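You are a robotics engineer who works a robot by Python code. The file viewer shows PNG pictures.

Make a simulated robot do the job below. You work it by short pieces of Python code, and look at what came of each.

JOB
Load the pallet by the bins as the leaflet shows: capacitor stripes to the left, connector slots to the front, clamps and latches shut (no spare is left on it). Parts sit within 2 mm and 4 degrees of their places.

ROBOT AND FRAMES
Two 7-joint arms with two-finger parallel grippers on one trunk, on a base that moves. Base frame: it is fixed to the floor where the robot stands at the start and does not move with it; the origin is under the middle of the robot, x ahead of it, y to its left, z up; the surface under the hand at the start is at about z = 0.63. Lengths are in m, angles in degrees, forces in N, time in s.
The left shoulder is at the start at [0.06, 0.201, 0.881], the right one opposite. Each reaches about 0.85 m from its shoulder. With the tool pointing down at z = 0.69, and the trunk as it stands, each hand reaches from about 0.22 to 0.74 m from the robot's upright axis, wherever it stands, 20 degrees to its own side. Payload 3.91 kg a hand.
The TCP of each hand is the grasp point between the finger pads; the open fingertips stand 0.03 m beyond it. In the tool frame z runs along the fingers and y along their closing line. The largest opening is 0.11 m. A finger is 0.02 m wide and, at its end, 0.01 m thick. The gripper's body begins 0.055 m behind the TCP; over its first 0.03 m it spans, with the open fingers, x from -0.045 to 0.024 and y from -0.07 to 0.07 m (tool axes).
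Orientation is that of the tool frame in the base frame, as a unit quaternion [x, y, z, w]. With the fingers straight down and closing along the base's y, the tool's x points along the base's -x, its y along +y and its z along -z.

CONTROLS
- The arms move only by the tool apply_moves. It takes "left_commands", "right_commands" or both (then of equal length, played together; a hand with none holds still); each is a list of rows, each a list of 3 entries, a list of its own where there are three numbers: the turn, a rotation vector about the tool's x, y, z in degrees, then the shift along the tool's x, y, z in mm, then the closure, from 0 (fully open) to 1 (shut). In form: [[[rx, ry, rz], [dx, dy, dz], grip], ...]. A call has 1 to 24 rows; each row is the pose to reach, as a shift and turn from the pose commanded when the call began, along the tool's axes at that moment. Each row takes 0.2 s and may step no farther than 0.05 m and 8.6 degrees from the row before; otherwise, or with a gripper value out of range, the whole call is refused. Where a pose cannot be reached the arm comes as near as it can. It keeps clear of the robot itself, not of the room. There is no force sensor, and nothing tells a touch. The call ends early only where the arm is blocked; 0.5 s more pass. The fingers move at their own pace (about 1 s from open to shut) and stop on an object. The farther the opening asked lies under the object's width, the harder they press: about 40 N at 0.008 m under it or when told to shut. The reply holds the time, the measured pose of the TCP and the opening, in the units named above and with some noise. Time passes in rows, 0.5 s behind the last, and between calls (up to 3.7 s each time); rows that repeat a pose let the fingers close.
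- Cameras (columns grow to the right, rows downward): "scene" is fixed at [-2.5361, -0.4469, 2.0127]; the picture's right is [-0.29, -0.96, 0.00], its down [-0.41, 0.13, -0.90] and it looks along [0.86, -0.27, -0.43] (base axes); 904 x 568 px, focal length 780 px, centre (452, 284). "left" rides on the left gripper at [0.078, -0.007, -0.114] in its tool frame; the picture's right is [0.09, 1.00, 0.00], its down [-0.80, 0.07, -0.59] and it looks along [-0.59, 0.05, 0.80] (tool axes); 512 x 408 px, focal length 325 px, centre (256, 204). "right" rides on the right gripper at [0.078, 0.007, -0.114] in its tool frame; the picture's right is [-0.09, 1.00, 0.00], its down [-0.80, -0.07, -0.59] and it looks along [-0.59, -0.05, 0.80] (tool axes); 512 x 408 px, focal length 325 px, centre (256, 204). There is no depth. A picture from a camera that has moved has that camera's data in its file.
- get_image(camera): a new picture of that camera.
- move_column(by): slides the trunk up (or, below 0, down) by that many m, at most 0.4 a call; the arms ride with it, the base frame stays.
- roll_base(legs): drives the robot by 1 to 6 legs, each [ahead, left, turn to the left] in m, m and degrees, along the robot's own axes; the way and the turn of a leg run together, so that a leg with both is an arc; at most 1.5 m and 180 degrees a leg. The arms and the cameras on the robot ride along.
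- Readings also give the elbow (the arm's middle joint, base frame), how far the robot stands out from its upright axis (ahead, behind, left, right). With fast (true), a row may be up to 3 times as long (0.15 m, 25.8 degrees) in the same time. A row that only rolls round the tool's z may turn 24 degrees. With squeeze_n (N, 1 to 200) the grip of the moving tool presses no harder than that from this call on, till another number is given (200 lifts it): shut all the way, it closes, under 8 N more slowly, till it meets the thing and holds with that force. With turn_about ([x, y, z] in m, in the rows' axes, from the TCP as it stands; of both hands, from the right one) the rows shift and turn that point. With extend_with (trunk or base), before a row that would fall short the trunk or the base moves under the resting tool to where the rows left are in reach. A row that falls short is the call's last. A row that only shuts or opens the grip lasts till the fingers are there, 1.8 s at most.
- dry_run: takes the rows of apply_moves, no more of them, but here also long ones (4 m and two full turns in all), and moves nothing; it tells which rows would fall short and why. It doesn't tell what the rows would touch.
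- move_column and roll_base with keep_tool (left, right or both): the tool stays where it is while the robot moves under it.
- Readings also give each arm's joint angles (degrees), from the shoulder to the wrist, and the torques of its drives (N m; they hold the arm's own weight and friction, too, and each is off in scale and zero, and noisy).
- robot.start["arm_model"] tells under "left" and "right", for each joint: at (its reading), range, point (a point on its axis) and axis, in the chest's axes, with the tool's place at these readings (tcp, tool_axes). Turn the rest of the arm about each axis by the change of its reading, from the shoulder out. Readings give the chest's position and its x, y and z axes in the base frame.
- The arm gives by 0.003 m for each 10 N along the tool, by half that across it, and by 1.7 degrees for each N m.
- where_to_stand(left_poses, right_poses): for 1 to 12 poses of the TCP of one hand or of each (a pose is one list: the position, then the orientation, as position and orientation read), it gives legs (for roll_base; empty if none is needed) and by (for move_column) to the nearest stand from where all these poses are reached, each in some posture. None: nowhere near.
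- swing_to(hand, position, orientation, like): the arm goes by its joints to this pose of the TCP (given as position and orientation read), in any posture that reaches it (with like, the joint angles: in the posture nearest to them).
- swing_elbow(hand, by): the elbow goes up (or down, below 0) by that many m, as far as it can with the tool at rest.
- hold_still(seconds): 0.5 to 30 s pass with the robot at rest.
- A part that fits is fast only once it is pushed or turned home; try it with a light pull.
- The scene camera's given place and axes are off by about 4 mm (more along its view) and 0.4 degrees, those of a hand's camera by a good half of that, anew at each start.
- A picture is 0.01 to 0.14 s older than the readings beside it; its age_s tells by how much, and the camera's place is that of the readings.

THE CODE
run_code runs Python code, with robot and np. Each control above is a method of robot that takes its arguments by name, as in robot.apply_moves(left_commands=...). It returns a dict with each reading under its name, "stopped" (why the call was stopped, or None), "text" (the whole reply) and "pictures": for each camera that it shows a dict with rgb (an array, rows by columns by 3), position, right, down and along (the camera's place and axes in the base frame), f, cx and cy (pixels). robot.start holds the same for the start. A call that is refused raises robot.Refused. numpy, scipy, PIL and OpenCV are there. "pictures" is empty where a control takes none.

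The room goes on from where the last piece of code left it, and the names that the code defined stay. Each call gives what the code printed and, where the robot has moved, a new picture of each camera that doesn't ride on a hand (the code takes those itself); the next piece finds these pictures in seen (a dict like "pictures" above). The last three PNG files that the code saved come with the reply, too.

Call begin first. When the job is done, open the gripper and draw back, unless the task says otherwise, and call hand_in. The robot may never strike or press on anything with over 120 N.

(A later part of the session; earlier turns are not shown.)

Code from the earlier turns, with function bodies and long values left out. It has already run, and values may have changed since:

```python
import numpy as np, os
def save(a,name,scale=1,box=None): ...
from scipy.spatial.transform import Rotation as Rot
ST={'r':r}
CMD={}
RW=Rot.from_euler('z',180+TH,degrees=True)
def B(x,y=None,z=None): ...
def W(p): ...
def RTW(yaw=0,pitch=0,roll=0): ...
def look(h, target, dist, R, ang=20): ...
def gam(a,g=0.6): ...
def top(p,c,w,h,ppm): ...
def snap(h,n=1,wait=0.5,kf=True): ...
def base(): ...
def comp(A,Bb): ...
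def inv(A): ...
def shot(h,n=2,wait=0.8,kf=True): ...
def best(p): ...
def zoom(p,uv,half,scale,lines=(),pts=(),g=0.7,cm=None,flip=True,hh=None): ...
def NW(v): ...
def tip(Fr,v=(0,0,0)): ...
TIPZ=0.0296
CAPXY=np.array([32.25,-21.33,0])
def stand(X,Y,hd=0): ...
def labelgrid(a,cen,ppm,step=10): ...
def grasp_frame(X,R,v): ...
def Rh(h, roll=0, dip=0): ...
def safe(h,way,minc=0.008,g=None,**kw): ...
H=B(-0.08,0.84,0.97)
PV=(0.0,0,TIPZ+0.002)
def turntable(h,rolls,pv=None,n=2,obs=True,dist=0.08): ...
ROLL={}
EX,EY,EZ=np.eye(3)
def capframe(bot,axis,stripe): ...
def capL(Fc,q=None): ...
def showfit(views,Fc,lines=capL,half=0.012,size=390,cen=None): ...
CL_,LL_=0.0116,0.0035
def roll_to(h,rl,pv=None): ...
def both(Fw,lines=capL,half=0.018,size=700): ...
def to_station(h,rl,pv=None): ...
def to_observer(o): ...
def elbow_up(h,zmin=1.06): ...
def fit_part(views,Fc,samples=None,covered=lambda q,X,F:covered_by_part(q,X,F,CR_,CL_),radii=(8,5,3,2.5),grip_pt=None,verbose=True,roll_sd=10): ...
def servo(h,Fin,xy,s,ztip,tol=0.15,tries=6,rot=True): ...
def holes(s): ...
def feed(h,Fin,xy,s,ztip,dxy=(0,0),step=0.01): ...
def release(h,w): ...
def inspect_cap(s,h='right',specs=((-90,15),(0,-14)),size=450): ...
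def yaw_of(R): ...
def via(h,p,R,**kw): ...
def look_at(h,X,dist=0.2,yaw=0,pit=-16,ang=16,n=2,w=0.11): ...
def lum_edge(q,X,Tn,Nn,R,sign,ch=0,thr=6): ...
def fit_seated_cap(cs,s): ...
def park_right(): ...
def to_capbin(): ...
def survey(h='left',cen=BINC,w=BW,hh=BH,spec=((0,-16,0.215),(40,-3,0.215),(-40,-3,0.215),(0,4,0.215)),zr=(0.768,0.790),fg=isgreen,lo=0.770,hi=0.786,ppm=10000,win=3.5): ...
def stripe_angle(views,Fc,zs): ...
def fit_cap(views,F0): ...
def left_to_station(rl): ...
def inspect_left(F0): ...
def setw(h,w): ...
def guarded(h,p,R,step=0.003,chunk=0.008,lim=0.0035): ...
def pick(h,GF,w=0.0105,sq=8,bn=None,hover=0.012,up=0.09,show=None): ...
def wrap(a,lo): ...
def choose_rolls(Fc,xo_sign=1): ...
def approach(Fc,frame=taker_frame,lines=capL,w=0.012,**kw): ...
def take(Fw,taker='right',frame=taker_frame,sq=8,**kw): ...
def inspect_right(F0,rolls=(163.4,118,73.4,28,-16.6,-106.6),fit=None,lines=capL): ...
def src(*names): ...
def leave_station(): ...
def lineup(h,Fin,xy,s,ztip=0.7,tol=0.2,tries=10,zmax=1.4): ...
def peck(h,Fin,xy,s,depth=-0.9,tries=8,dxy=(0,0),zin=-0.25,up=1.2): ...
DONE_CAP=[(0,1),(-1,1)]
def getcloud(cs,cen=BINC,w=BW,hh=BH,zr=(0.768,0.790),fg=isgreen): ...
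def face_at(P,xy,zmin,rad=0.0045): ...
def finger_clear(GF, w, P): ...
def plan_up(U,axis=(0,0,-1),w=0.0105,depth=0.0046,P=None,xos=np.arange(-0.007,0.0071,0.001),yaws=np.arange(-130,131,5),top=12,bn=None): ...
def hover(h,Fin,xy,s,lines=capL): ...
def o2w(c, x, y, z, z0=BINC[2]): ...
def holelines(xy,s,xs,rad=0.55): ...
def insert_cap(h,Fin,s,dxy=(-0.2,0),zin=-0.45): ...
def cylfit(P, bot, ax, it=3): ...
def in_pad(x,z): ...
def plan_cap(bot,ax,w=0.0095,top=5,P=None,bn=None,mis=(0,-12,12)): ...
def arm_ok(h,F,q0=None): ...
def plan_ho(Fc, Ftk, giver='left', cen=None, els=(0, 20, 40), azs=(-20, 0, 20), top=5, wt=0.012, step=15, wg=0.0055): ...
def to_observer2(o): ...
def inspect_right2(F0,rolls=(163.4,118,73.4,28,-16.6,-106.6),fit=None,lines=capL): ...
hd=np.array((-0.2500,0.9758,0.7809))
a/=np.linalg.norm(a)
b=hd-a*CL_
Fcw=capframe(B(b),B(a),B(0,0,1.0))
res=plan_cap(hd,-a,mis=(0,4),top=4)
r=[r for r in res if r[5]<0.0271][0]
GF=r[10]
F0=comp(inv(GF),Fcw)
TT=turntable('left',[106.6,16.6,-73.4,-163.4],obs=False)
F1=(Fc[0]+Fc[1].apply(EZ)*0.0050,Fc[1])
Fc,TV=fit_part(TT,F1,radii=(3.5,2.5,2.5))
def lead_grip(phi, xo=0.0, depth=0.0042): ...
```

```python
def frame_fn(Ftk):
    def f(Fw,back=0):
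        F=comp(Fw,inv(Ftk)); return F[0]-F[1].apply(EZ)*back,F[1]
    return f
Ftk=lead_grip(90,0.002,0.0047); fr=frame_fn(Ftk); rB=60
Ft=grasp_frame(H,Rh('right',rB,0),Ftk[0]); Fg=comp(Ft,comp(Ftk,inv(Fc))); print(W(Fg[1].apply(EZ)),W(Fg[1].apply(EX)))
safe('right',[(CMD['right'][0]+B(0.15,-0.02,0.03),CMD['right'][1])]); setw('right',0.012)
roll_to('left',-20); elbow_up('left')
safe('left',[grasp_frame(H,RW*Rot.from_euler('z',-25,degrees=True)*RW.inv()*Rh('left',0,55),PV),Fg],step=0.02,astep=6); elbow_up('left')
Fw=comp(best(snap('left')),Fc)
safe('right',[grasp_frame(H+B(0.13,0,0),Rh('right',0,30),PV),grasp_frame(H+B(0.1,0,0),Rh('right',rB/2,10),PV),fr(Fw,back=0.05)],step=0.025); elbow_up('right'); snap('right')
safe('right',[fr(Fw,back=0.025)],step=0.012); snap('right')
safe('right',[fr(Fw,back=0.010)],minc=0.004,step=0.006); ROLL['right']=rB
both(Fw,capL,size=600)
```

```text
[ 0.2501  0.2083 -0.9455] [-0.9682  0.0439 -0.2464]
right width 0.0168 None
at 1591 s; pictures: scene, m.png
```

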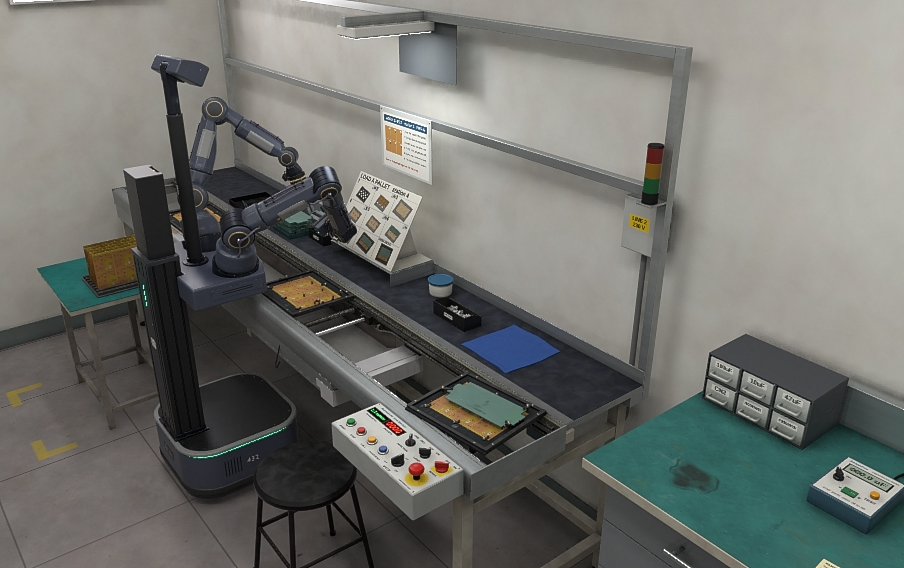

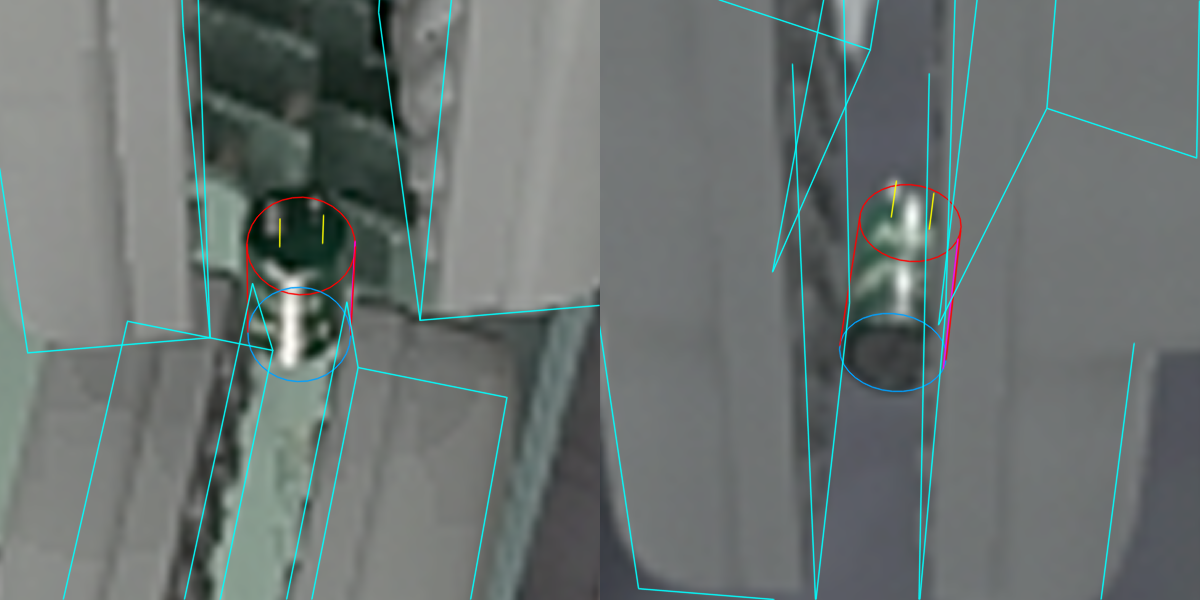

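```python
Fw=(Fw[0]+CMD['right'][1].apply([0,0.0004,0]),Fw[1])
take(Fw,frame=fr)
TTb=inspect_right2(Ftk,rolls=(163.4,73.4,-16.6,-106.6))
Fr,TV=fit_part(TTb,Ftk); save(showfit(TV,Fr,capL,cen=np.array([Fr[0][0]/2,0,0.031])),'m2.png')
```

```text
right width 0.0055 None
left width 0.0125 None
giver open 0.0125
left width 0.0138 None
held 0.0055
{'fs': (32, 0.16), 'ft': (26, 0.46), 'ld': (22, 0.27), 'fi': (48, 0.19), 'cb': (2, 1.93), 'ct': (12, 0.41), 'cs': (63, 0.37)} bias [ 2.65  0.24  0.   -0.99] shift [[-0.52, 0.67], [-1.01, 1.06], [-0.83, 0.37], [-0.61, 1.19]]
origin [ 1.68  0.23 24.19] axis [-0.0092 -0.0312  0.9995] x [-0.604  0.797  0.019] lead tips [ 1.71  0.34 20.69]
at 1622 s; pictures: scene, m2.png
```

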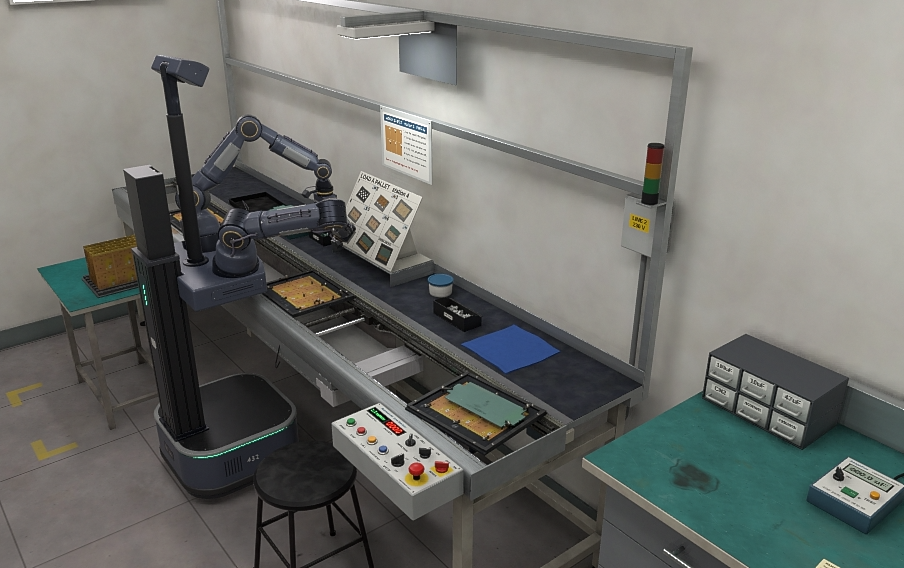

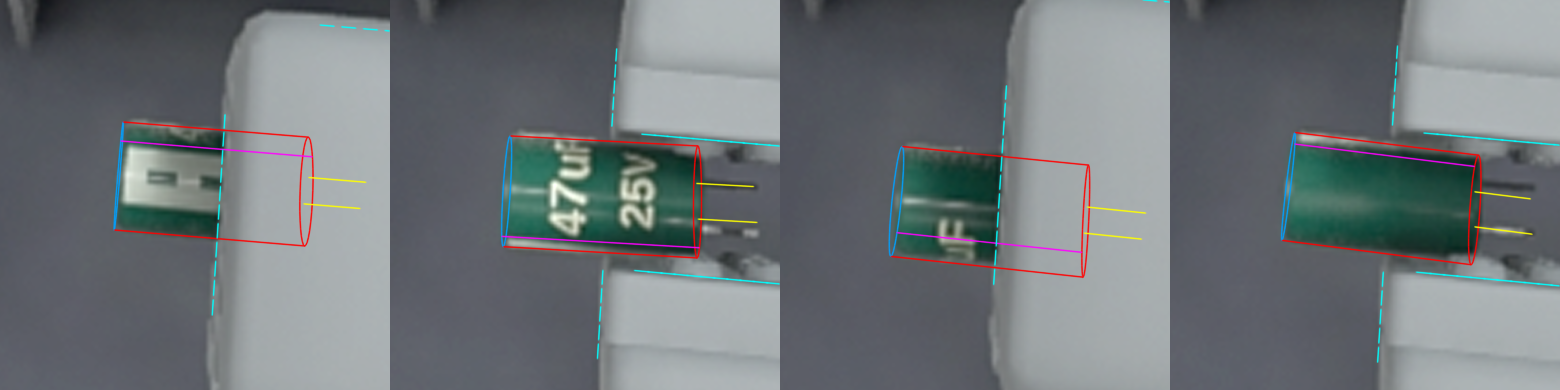

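```python
Fr,TV=fit_cap(TTb,(np.array([0.0017,0,0.0242]),Ftk[1])); save(showfit(TV,Fr,capL,cen=np.array([Fr[0][0]/2,0,0.031])),'m2.png')
Ftk=(np.array([0.004,0,TIPZ-0.0042+CL_]),Rot.from_euler('y',180,degrees=True)); print(Ftk[1].apply(EX),Ftk[1].apply(EZ))
HO=plan_ho(Fr,Ftk,giver='right',els=(0,),azs=(0,),top=6)
```

```text
stripe score 0.88 0.49
{'fs': (32, 0.17), 'ft': (26, 0.48), 'st': (10, 0.04), 'ld': (22, 2.36), 'fi': (48, 0.21), 'cb': (6, 0.2), 'ct': (12, 1.63), 'cs': (56, 0.29)} bias [ 2.64  0.19 -0.27 -0.99] shift [[-0.64, 0.66], [-0.95, 1.08], [-0.89, 0.37], [-0.56, 1.2]]
origin [ 1.58  0.02 23.85] axis [ 0.0026 -0.0072  1.    ] x [0.011 1.    0.007] lead tips [ 1.57  0.05 20.35]
[-1.  0. -0.] [ 0.  0. -1.]
hand gap 1.6 1.6
score 43.0 el 0 az 0 roll 20 margins 52 50 elbows 1.13 1.18 env 0.097 giver z [-1.    0.01 -0.  ] x [-0.   -0.33  0.94] [ 45.  64.  47. 100.  35.  51. -60.] [ 28.  59.  30. 102.  57.  55.  15.]
score 43.0 el 0 az 0 roll 35 margins 51 50 elbows 1.10 1.18 env 0.102 giver z [-1.    0.01  0.  ] x [-0.   -0.56  0.83] [ 48.  67.  52. 101.  28.  48. -70.] [ 29.  59.  31. 102.  56.  55.   0.]
score 43.0 el 0 az 0 roll 50 margins 46 51 elbows 1.08 1.17 env 0.112 giver z [-1.    0.01  0.  ] x [-0.   -0.76  0.65] [ 51.  72.  58. 101.  18.  46. -77.] [ 29.  60.  32. 101.  55.  54. -14.]
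score 43.0 el 0 az 0 roll 125 margins 43 51 elbows 1.23 1.14 env 0.097 giver z [-1.   -0.    0.01] x [-0.   -0.83 -0.56] [  19.   51.   10.  102. -115.  -72.   -5.] [ 37.  65.  43. 101.  43.  48. -81.]
score 43.0 el 0 az 0 roll 140 margins 41 51 elbows 1.24 1.12 env 0.102 giver z [-1.   -0.    0.01] x [-0.   -0.65 -0.76] [  16.   51.    5.  102. -112.  -74.  -22.] [ 40.  67.  47. 101.  37.  46. -91.]
score 43.0 el 0 az 0 roll 155 margins 37 47 elbows 1.24 1.09 env 0.100 giver z [-1.   -0.01  0.01] x [-0.   -0.43 -0.9 ] [  11.   51.   -1.  102. -109.  -78.  -38.] [  43.   71.   53.  101.   29.   43. -100.]
at 1622 s; pictures: m2.png
```

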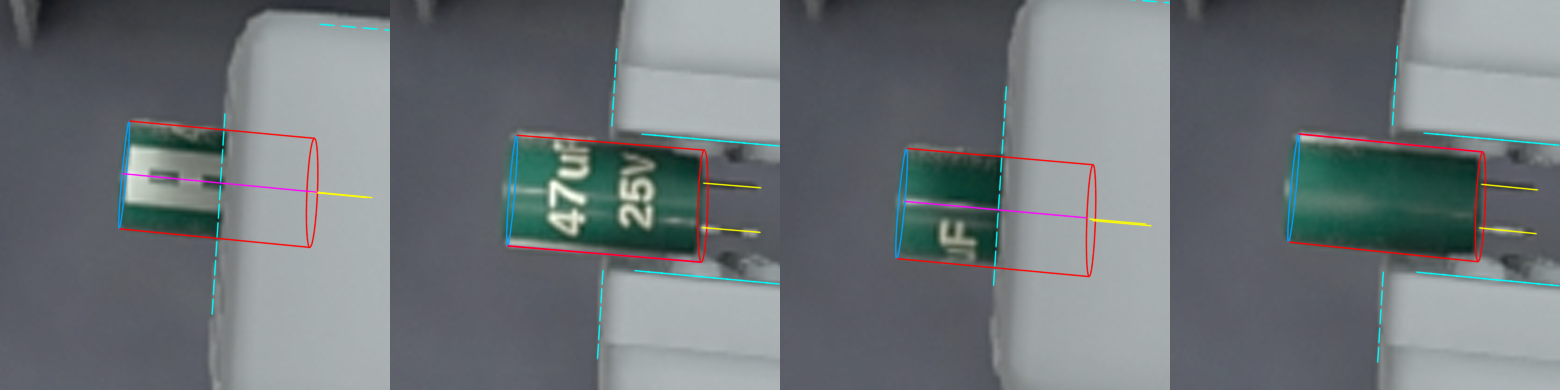

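```python
Fr=(np.array([0.00165,0,0.0242]),Fr[1])
Ftk=(np.array([0.004,0,TIPZ-0.0038+CL_]),Rot.from_euler('y',180,degrees=True)); fr=frame_fn(Ftk); rL=-10
safe('left',[(CMD['left'][0]+B(-0.1,-0.02,0.03),CMD['left'][1])]); setw('left',0.012)
roll_to('right',100.6); elbow_up('right'); Fw=comp(best(snap('right')),Fr)
safe('left',[grasp_frame(H+B(-0.1,0,0),Rh('left',0,30),PV),grasp_frame(H+B(-0.08,0,0),Rh('left',rL/2,10),PV),fr(Fw,back=0.05)],step=0.025); elbow_up('left'); snap('left')
safe('left',[fr(Fw,back=0.025)],step=0.012); snap('left')
safe('left',[fr(Fw,back=0.007)],minc=0.004,step=0.006); ROLL['left']=rL
both(Fw,capL,size=600)
```

```text
left width 0.0116 None
at 1639 s; pictures: scene, m.png
```

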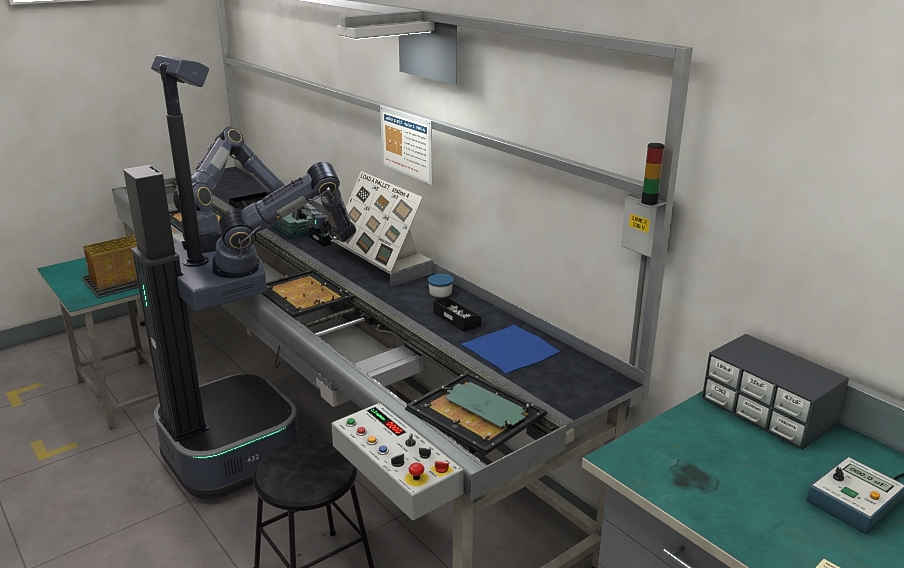

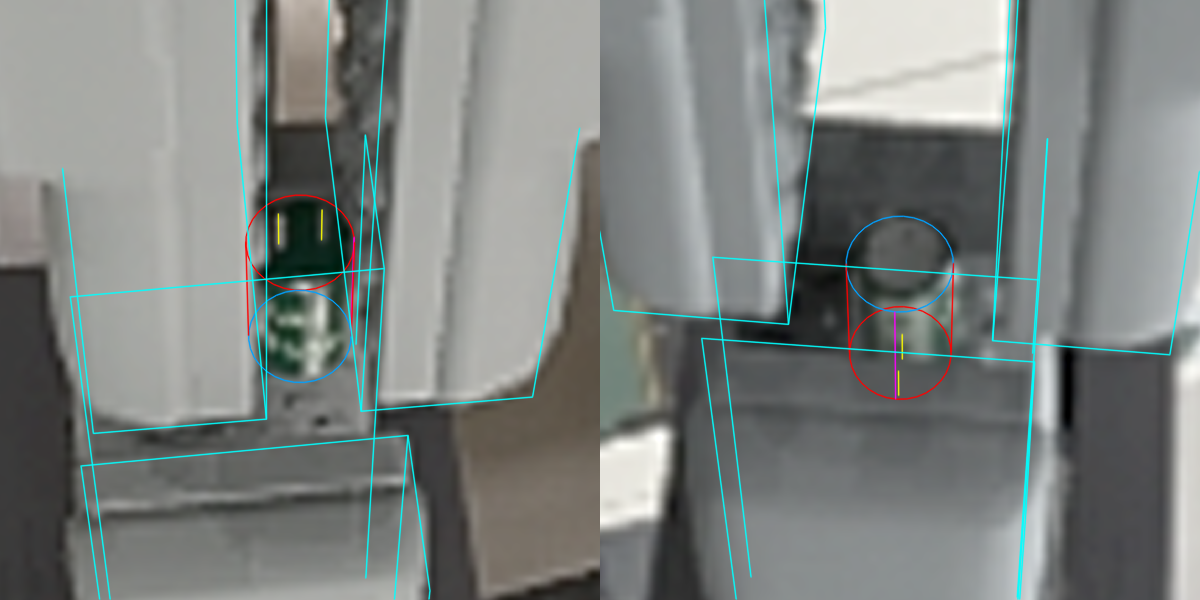

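```python
take(Fw,taker='left',frame=fr)
def inspect_left2(rolls=(106.6,61.6,16.6,-28,-73.4,-118,-163.4)):
    to_station('left',ROLL['left']); elbow_up('left'); to_observer('right'); TT=[]
    for rl in rolls: TT+=turntable('left',[rl],obs=False); elbow_up('left',1.0)
    return TT
TTl=inspect_left2()
Fl,TV=fit_part(TTl,Ftk); save(showfit(TV,Fl,capL,cen=np.array([Fl[0][0]/2,0,0.033]),size=260),'m2.png')
```

```text
left width 0.0053 None
right width 0.0123 None
giver open 0.0123
right width 0.0163 None
held 0.0053
{'fs': (32, 0.3), 'ft': (32, 0.31), 'ld': (72, 0.04), 'st': (24, 0.05), 'cb': (37, 0.17), 'fi': (48, 0.13), 'ct': (2, 1.08), 'cs': (126, 0.25)} bias [ 1.86 -0.32 -0.55 -1.03] shift [[0.08, 0.3], [-0.23, 0.58], [0.27, 0.65], [0.53, 0.31], [0.41, 0.11], [0.55, 0.66], [0.75, 0.46]]
origin [ 4.18 -0.09 35.59] axis [-0.0038  0.008  -1.    ] x [-1.    -0.001  0.004] lead tips [ 4.19 -0.12 39.09]
at 1675 s; pictures: scene, m2.png
```

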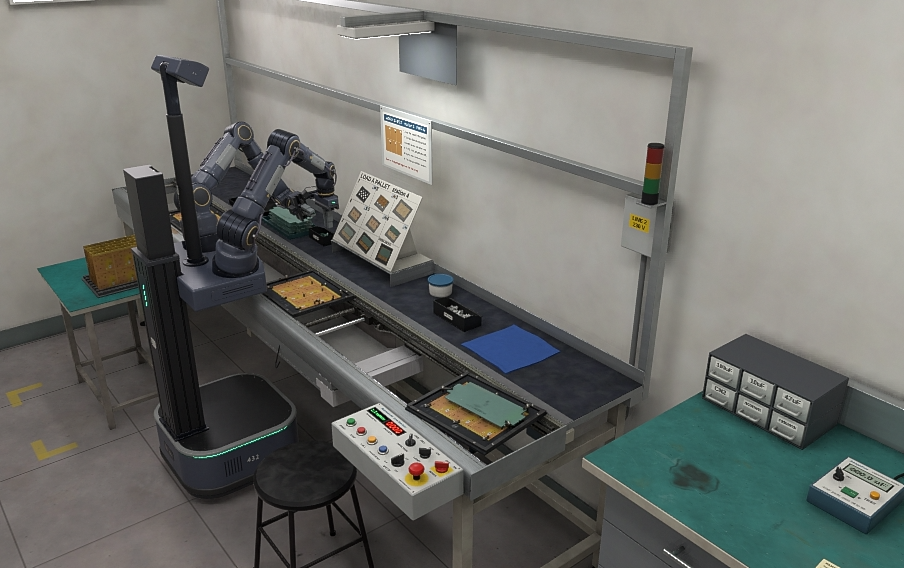

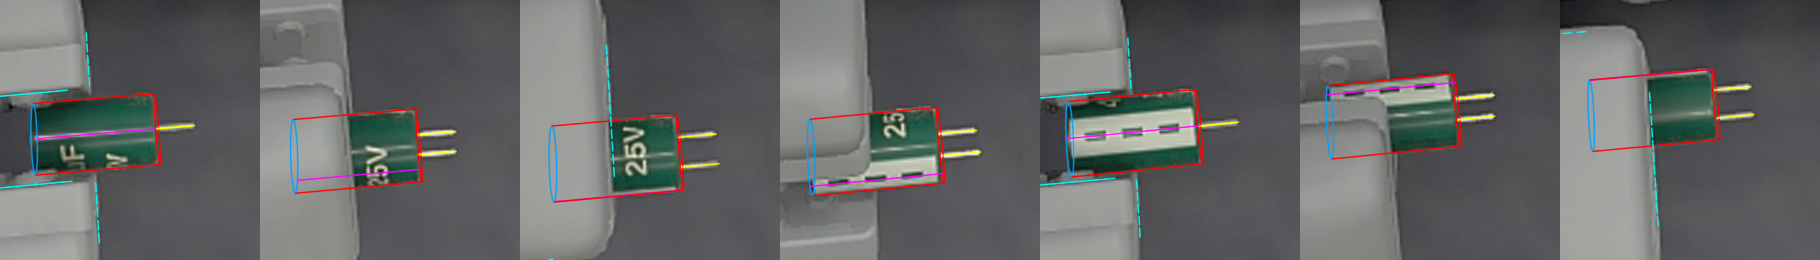

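```python
def leave_station_left(bx=0.14):
    Fo=CMD['right']; b=base(); safe('right',[(Fo[0]+B(0.15,-0.05,0.08),Fo[1]),(B(b[0]+0.33,b[1]+0.36,1.02),RTW(0,0))],g=0); elbow_up('right',1.2); roll_to('left',-16.6)
    safe('left',[(H+B(-0.10,-0.02,0.02),Rh('left',0,35)),(B(-0.14,0.82,0.95),RTW(-90,0))],step=0.025); elbow_up('left',1.15); stand(bx,0.26)
leave_station_left(); S=(-1,0); c=hover('left',Fl,CAPXY,S); print(ST['r']['left_joint angles'])
```

```text
base [ 0.1375  0.2585 -0.2   ] None
 tips [-0.84 -1.03 19.71] rot [ 0.06 -0.06 -0.06] n 66 w 0.0053
[-23.3, 51.7, -1.9, 112.4, -38.0, 28.3, -31.9]
at 1694 s; pictures: scene, m.png
```

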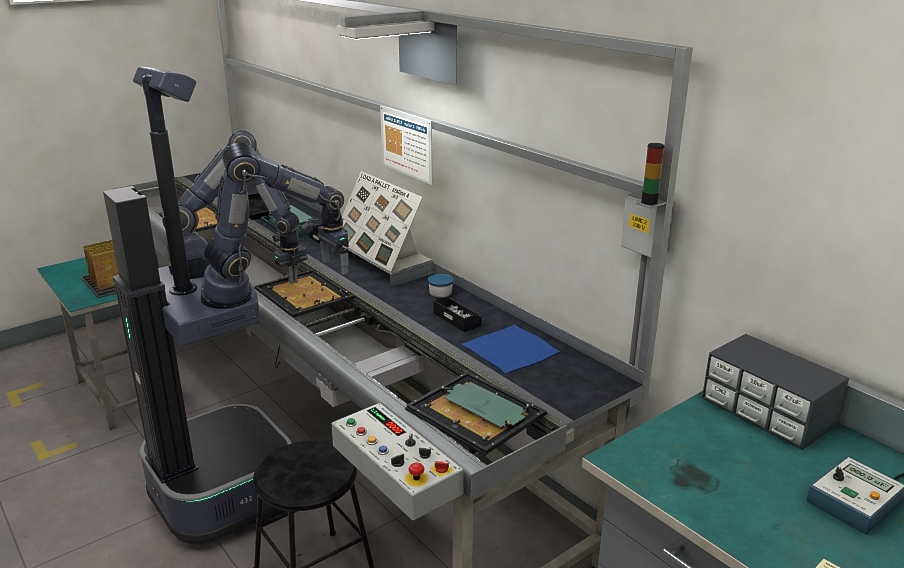

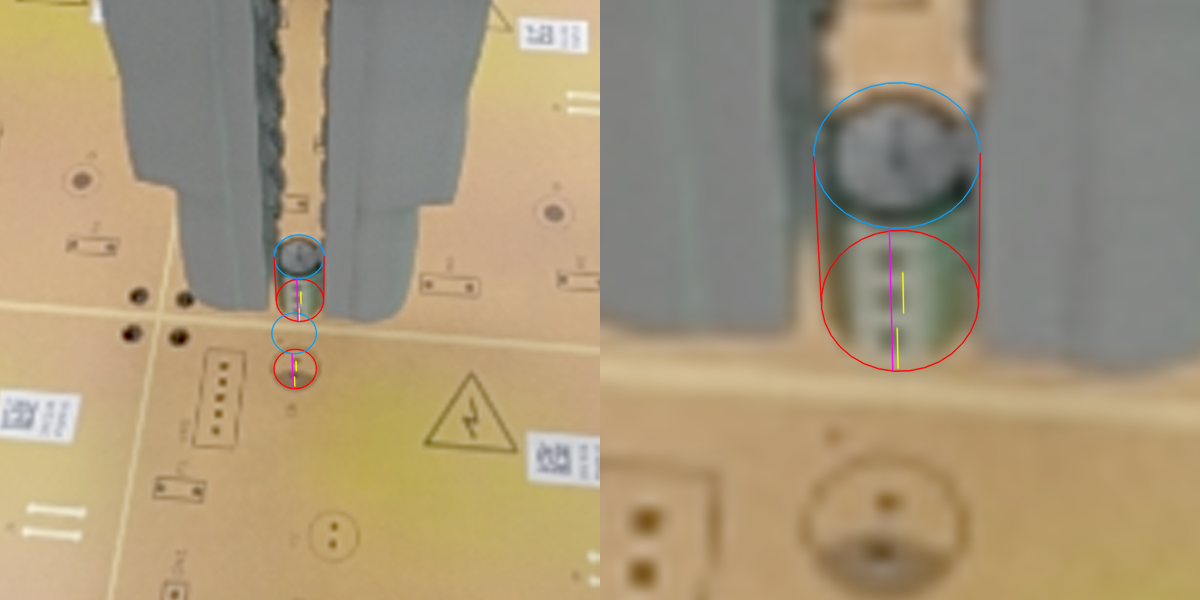

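```python
ok,e=insert_cap('left',Fl,S,(-0.1,0))
```

```text
servo tips [-0.7  -0.98 19.72] rot [ 0.05 -0.07 -0.07] n 66 w 0.0053
  servo tips [-0.7  -0.35  2.28] rot [ 0.05 -0.06 -0.08] n 53 w 0.0053
  servo end tips [0.16 0.13 2.27] rot [ 0.09 -0.06 -0.07] n 53 w 0.0053
  up   tips [0.13 0.04 1.44] rot [ 0.05 -0.05 -0.07] n 53 w 0.0053
  peck tips [ 0.13  0.03 -1.08] rot [ 0.07 -0.07 -0.07] n 51 w 0.0053
feed -2.2 tips [ 0.12 -0.03 -1.91] rot [ 0.08 -0.04 -0.06] n 51 w 0.0053
     torques [-4.73, -13.48, 1.52, -1.88, 0.1, -0.01, -0.09]
feed -3.3 tips [ 0.07 -0.01 -3.43] rot [ 0.07 -0.09 -0.07] n 50 w 0.0053
     torques [-4.31, -13.2, 1.51, -1.71, 0.06, -0.01, -0.05]
feed -4.3 tips [ 0.06 -0.   -3.43] rot [ 0.06 -0.08 -0.08] n 50 w 0.0053
     torques [-4.25, -12.64, 1.4, -1.29, 0.11, -0.03, -0.03]
True
at 1703 s; pictures: scene, m.png
```

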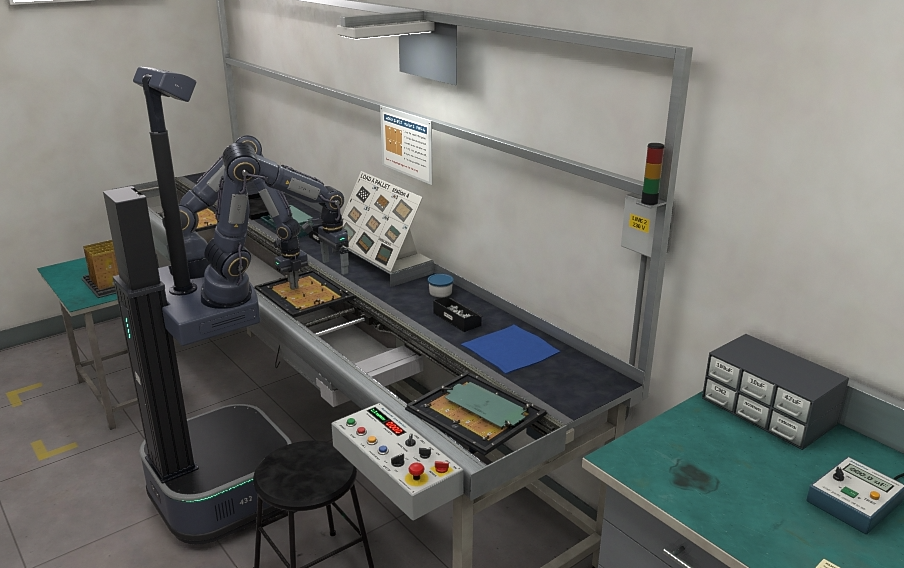

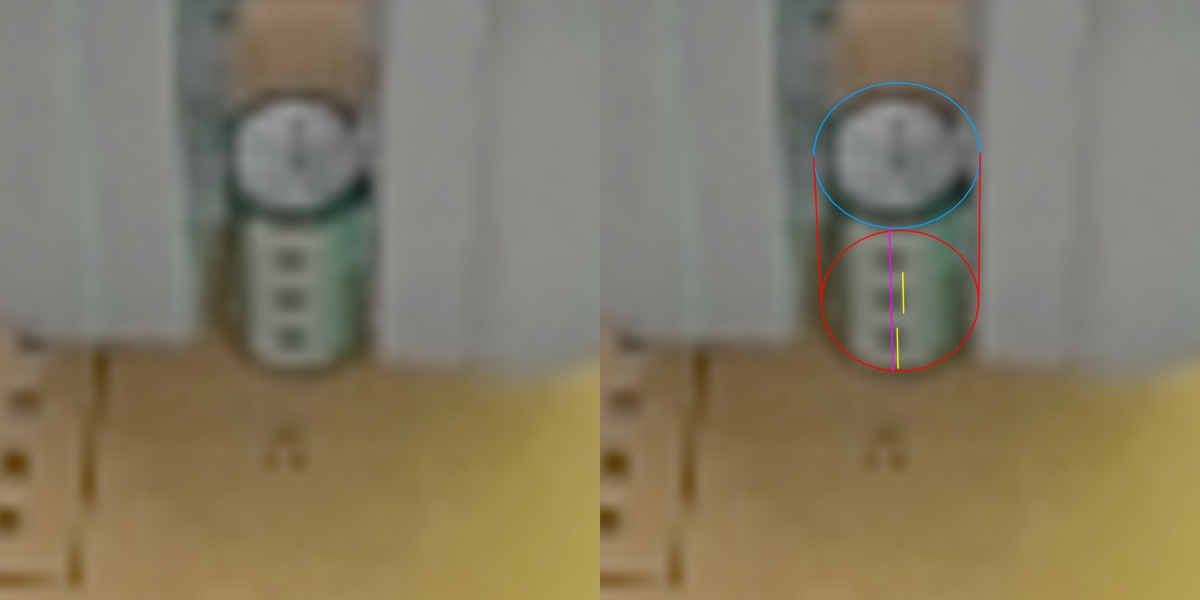

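```python
release('left',0.012); setw('left',0.11)
a,cs=inspect_cap(S,'left'); save(a,'m2.png'); F=fit_seated_cap(cs,S); DONE_CAP.append(S)
q=look_at('left',NW([10,0,0]),0.30,0,-10,25,2); save(zoom(q,(256,204),256,2.4,hh=204,g=0.8),'m.png')
```

```text
left width 0.0124 None
left width 0.1096 None
cap (-1, 0) offset [0.08 0.04 0.03] rot [-0.2 -0.1  0.9] n [26 30 40] res 0.39
at 1717 s; pictures: scene, m2.png, m.png
```

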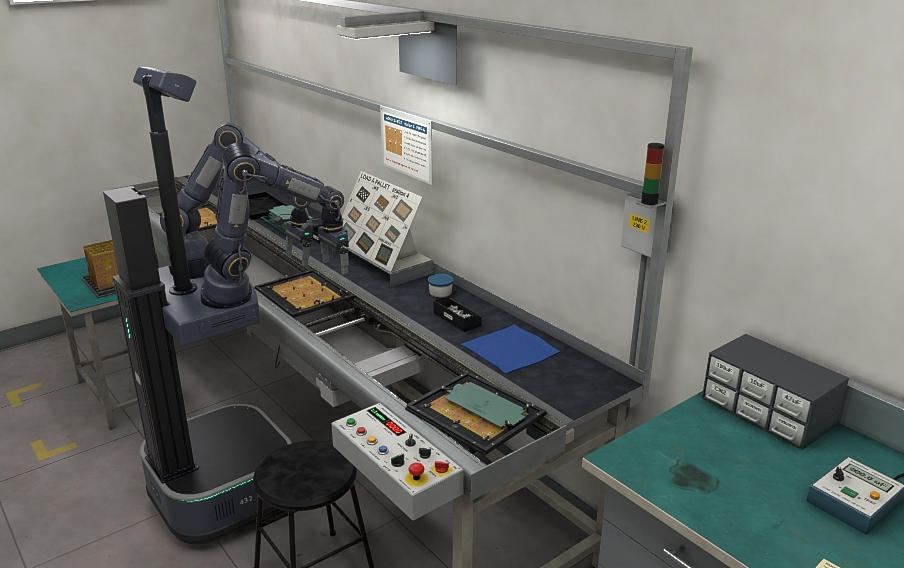

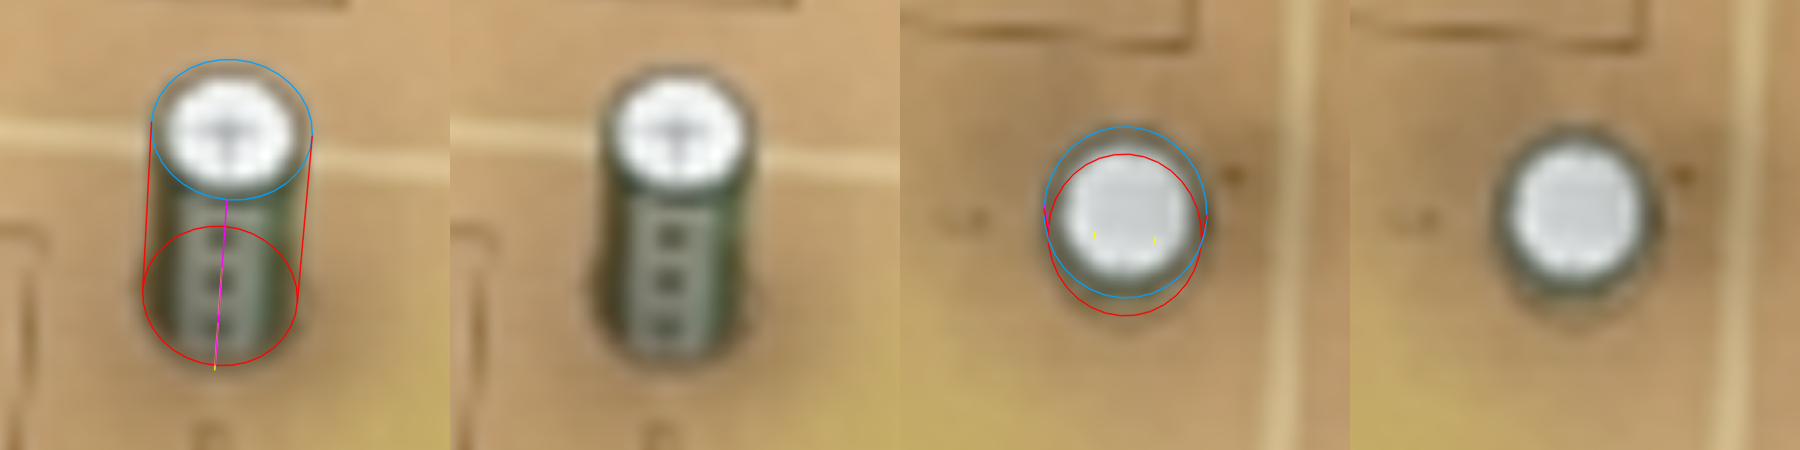

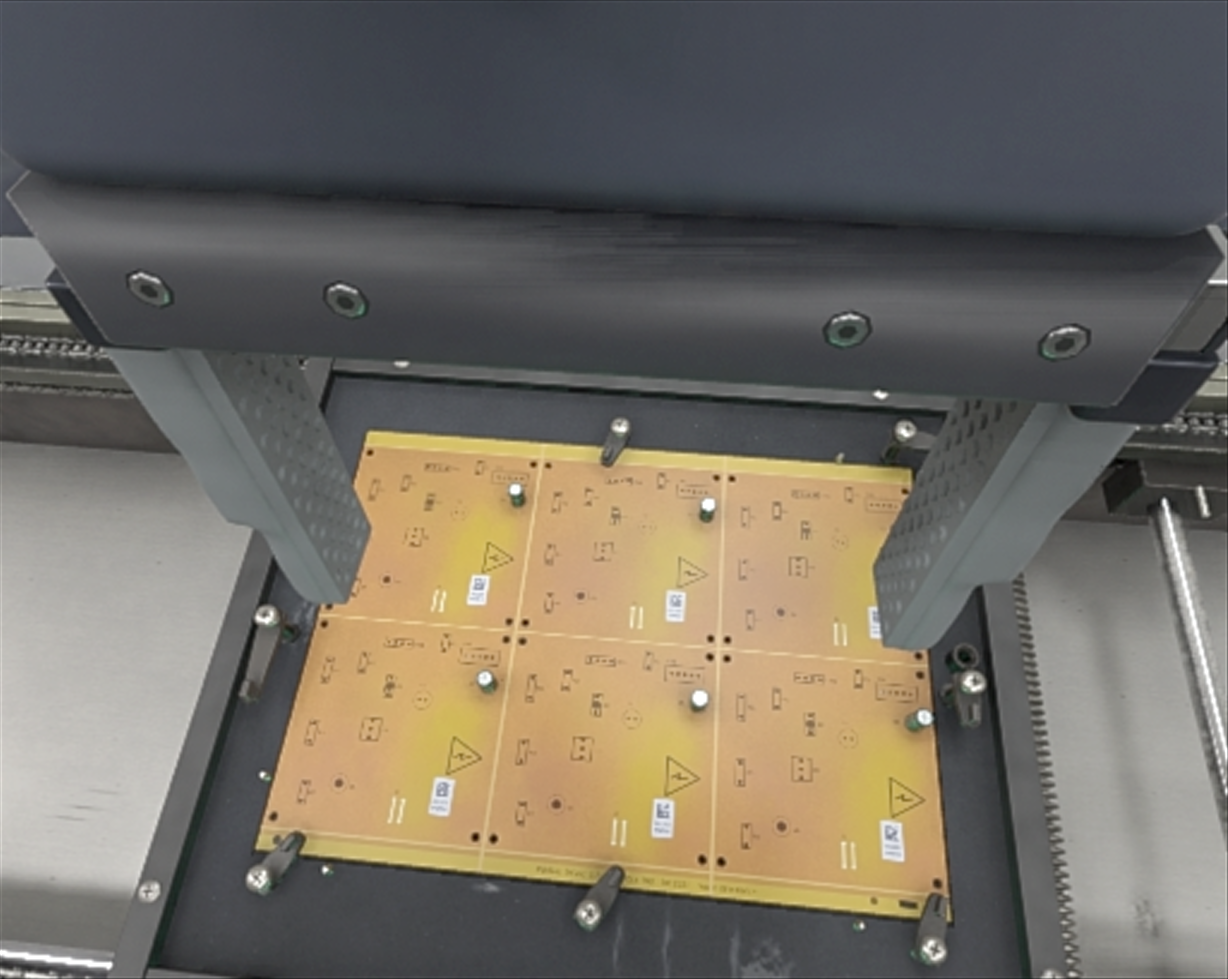

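```python
def park_left():
    via('left',CMD['left'][0]+[0,0,0.06],CMD['left'][1]); b=base(); via('left',B(b[0]-0.30,b[1]+0.36,1.0),RTW(0,0),g=0); elbow_up('left',1.2)
park_left(); print({k:v for k,v in ST['r'].items() if 'stand' in k or 'out' in k})
stand(0.19,0.39)
R=RTW(0,-5); via('right',look('right',B(0.60,0.99,0.78),0.33,R,22),R,g=0); q=shot('right',2)
print(W(CMD['right'][0]),ST['r']['right_joint angles'])
save(zoom(q,(256,204),256,2.4,hh=204,g=0.8),'m.png')
cen=np.array([0.60,0.99,0.81]); save(labelgrid(top(q,cen,0.3,0.2,4000),cen,4000),'m2.png') if False else None
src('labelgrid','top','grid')
```

```text
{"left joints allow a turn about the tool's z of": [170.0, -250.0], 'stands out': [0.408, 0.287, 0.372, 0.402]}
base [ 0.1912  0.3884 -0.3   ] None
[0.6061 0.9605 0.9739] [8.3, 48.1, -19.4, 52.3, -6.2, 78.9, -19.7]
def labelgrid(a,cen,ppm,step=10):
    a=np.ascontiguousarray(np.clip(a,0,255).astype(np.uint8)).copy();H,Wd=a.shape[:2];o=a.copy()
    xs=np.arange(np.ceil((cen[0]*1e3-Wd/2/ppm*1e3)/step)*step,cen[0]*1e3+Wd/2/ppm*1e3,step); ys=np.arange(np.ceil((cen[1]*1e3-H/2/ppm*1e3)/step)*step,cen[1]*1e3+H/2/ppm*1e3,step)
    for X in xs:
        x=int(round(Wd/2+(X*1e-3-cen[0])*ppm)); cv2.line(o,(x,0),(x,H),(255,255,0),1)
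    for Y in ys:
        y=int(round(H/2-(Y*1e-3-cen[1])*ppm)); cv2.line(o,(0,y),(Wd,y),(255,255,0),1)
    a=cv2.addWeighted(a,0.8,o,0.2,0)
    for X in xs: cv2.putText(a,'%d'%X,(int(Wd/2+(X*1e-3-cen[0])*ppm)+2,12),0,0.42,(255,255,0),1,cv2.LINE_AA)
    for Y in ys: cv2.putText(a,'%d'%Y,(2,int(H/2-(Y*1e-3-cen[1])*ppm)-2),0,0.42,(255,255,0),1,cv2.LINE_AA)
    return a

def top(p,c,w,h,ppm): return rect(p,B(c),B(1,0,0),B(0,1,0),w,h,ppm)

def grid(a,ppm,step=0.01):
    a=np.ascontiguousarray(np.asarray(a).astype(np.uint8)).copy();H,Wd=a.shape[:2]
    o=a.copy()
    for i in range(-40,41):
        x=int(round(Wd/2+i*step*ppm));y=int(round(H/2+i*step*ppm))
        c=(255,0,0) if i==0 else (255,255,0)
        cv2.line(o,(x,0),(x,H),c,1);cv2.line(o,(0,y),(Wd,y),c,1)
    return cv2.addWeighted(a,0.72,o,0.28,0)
at 1725 s; pictures: scene, m.png
```

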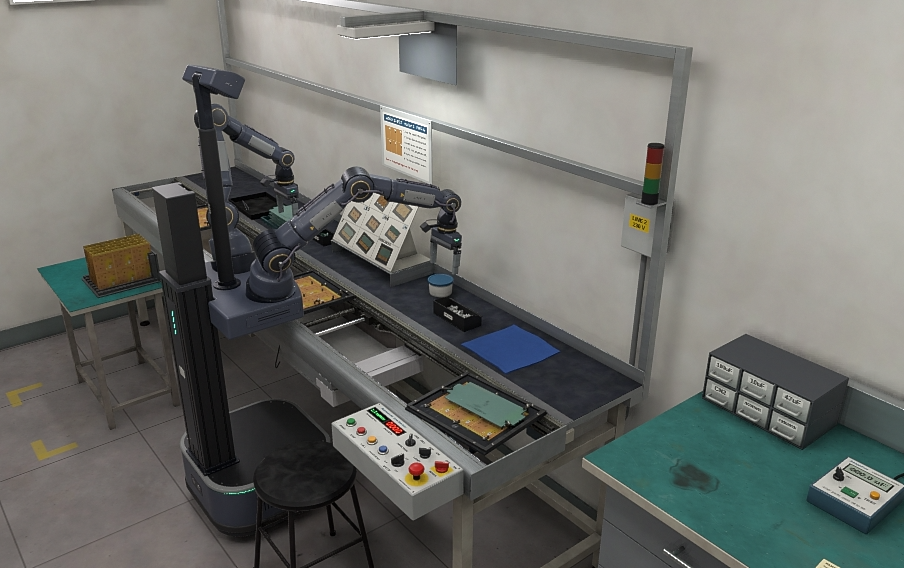

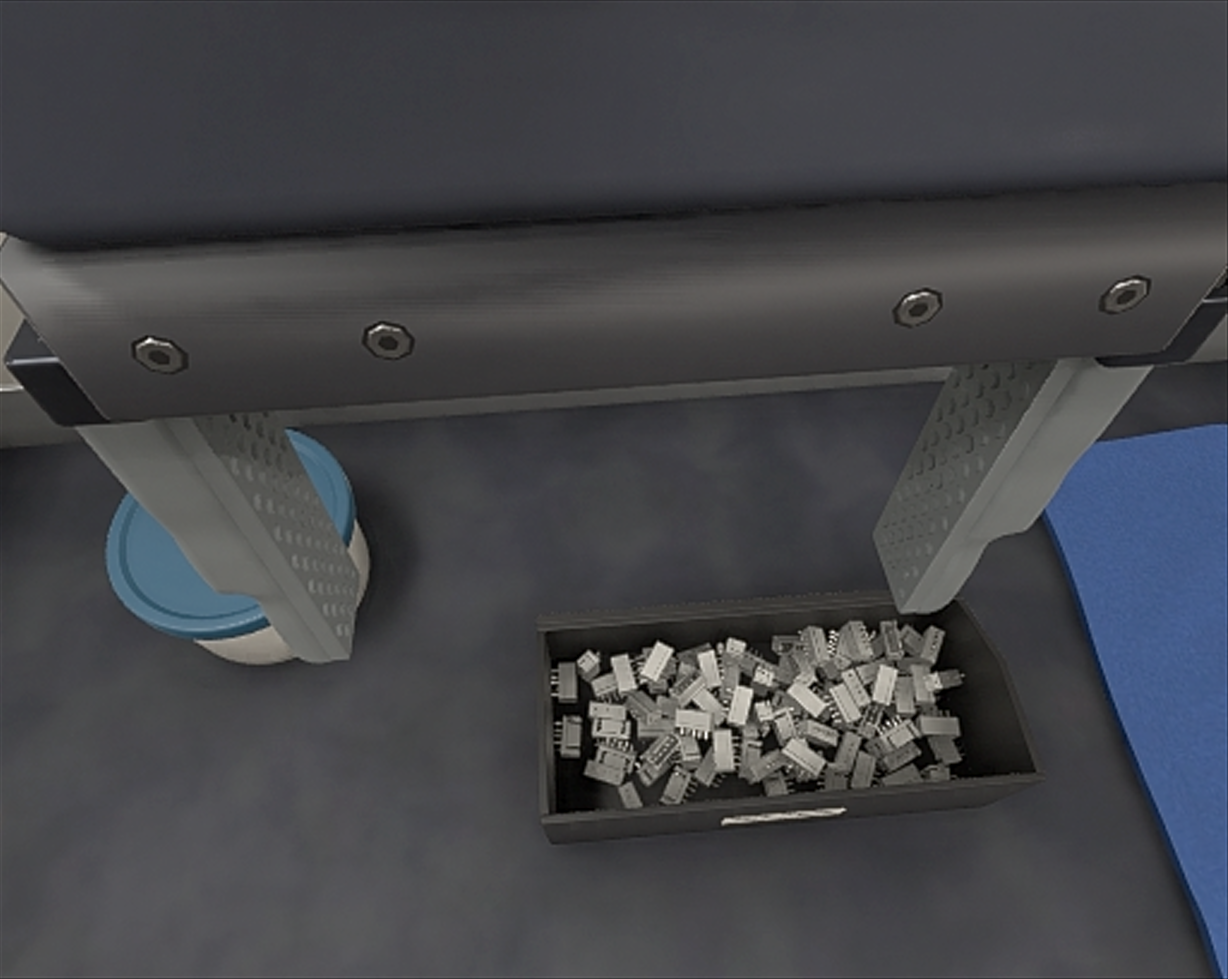

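```python
q1=q
R=RTW(0,-12); via('right',look('right',B(0.66,0.985,0.78),0.27,R,20),R,g=0); q2=shot('right',2)
R=RTW(0,5); via('right',look('right',B(0.62,0.985,0.78),0.27,R,20),R,g=0); q3=shot('right',2)
cen=np.array([0.645,0.98,0.81])
save(np.vstack([labelgrid(gam(top(c,cen,0.2,0.11,5000),0.55),cen,5000) for c in (q1,q2,q3)]),'m.png')
for c in (q1,q2,q3): print(W(c['position']))
```

```text
[0.5975 0.892  1.0955]
[0.6556 0.9437 1.0499]
[0.6168 0.8687 1.0261]
at 1729 s; pictures: scene, m.png
```

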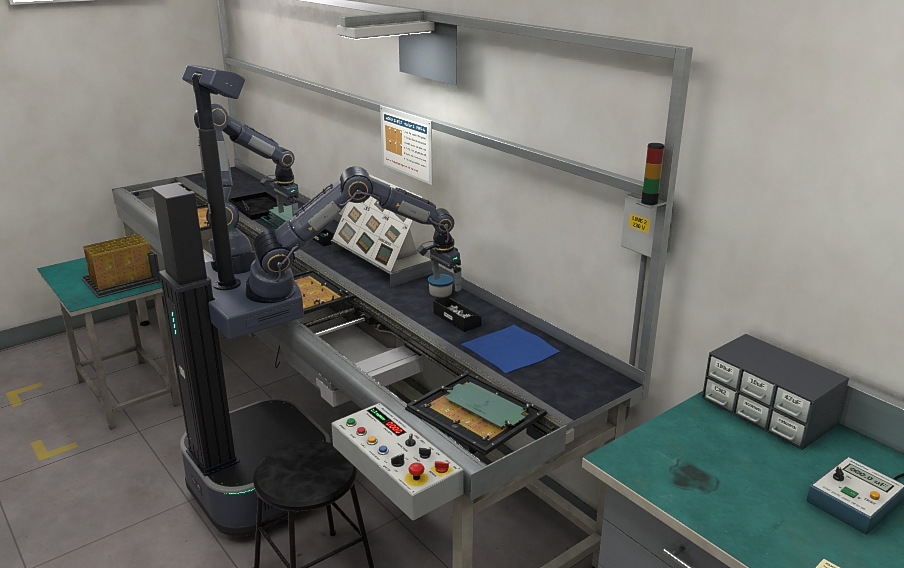

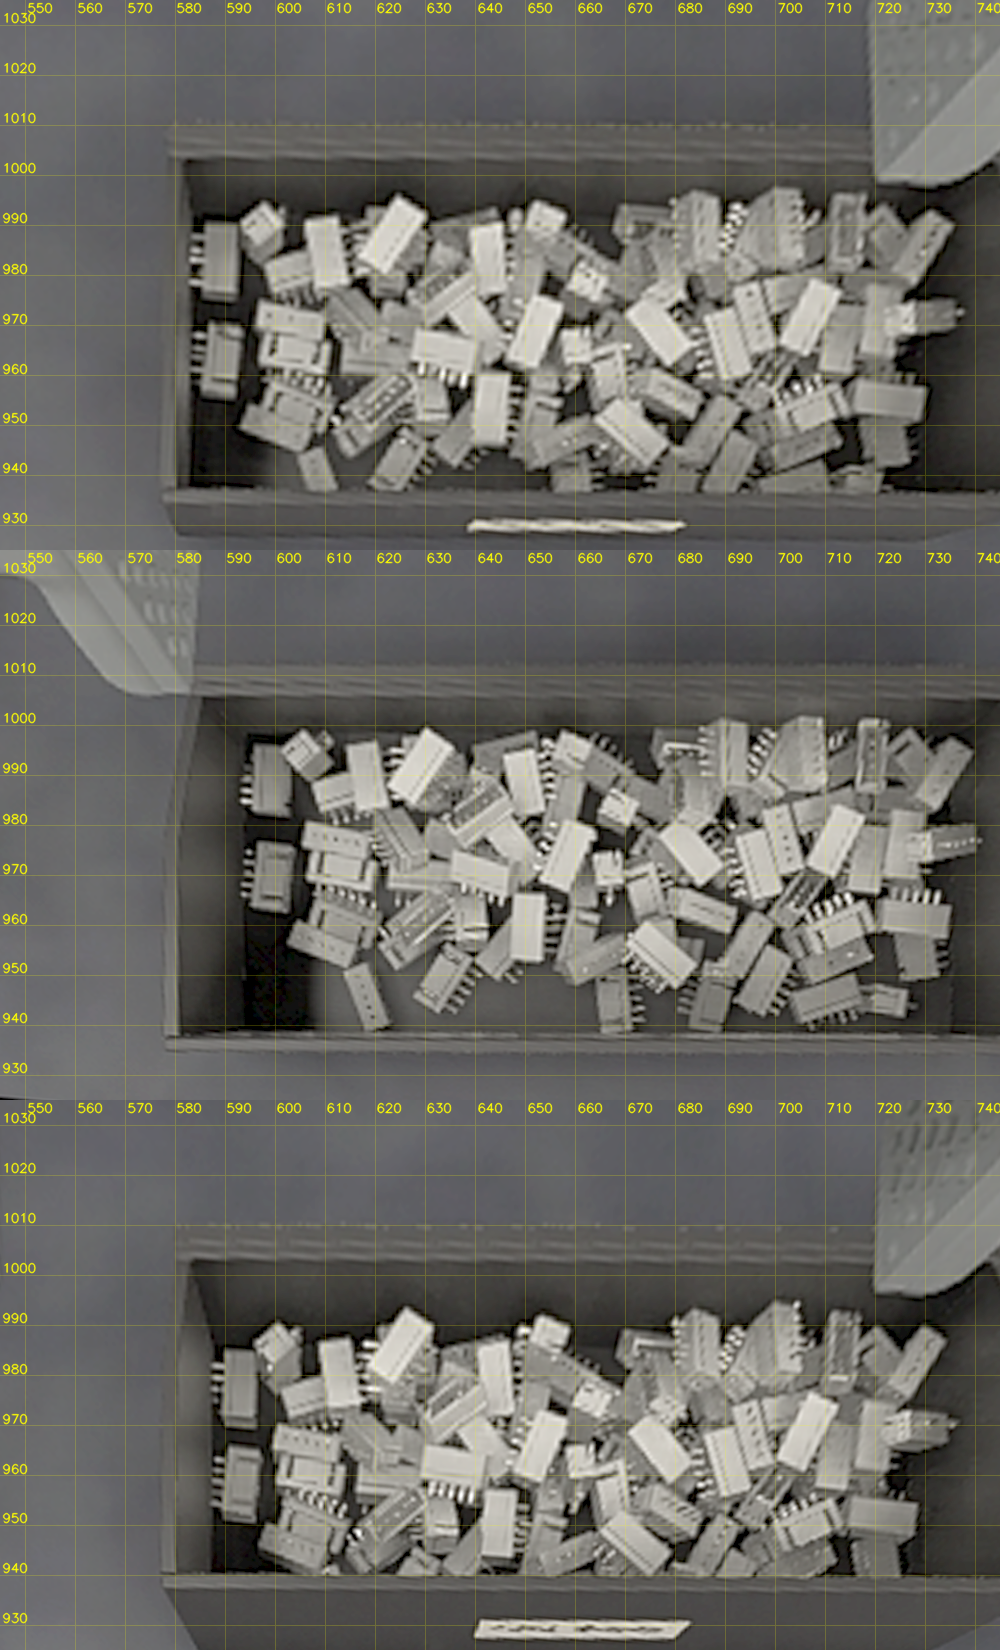

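```python
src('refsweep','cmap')
CONC=np.array([0.662,0.972,0.781]); CW_,CH_=0.17,0.074
iswhite=lambda col:(np.asarray(col,float).mean(-1)>70)
SPEC=((0,-16,0.215),(40,-3,0.215),(75,-3,0.215),(-40,-3,0.215),(-75,-3,0.215),(0,0,0.215))
for yaw,pit,dist in SPEC:
    R=RTW(yaw,pit); tp=look('right',B(CONC),dist,R,19); print(yaw,W(tip((tp,R))).round(3),arm_ok('right',(tp,R))[:2],arm_ok('right',(tp,R))[3].round())
```

```text
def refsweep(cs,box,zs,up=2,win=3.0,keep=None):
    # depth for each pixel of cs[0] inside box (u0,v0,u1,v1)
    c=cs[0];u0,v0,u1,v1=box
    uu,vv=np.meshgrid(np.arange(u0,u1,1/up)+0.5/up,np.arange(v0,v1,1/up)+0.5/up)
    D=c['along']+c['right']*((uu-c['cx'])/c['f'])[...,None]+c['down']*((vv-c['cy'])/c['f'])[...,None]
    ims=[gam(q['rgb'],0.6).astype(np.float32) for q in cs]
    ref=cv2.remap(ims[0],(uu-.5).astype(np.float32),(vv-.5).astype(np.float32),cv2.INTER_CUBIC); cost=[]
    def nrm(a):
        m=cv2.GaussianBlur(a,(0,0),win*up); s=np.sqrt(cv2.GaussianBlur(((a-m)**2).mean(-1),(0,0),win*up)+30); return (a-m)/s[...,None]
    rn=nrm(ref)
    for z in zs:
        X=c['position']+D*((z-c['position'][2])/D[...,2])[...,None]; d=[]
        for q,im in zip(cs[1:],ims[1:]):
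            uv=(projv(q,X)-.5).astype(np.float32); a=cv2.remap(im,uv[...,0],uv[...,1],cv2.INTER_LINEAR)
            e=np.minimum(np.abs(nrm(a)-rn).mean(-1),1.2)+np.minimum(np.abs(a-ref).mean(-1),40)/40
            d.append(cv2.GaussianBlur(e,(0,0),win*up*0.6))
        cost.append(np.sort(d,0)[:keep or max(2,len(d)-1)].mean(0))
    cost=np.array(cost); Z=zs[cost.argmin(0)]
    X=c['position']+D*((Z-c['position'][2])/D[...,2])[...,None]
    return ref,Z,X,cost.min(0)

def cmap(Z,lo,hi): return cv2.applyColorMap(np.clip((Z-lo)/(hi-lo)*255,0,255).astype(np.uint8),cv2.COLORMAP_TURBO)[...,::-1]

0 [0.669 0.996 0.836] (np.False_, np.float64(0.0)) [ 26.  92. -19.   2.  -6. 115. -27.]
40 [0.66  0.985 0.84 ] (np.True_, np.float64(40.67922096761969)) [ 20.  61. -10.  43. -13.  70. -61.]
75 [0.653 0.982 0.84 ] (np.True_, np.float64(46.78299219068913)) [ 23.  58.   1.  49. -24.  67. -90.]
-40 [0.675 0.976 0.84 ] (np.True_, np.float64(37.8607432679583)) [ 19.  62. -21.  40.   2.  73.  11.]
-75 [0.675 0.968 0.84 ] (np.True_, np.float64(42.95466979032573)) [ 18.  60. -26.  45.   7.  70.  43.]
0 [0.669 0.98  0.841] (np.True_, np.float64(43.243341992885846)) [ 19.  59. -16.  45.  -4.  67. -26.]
at 1729 s; pictures: none, as the robot has not moved
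```

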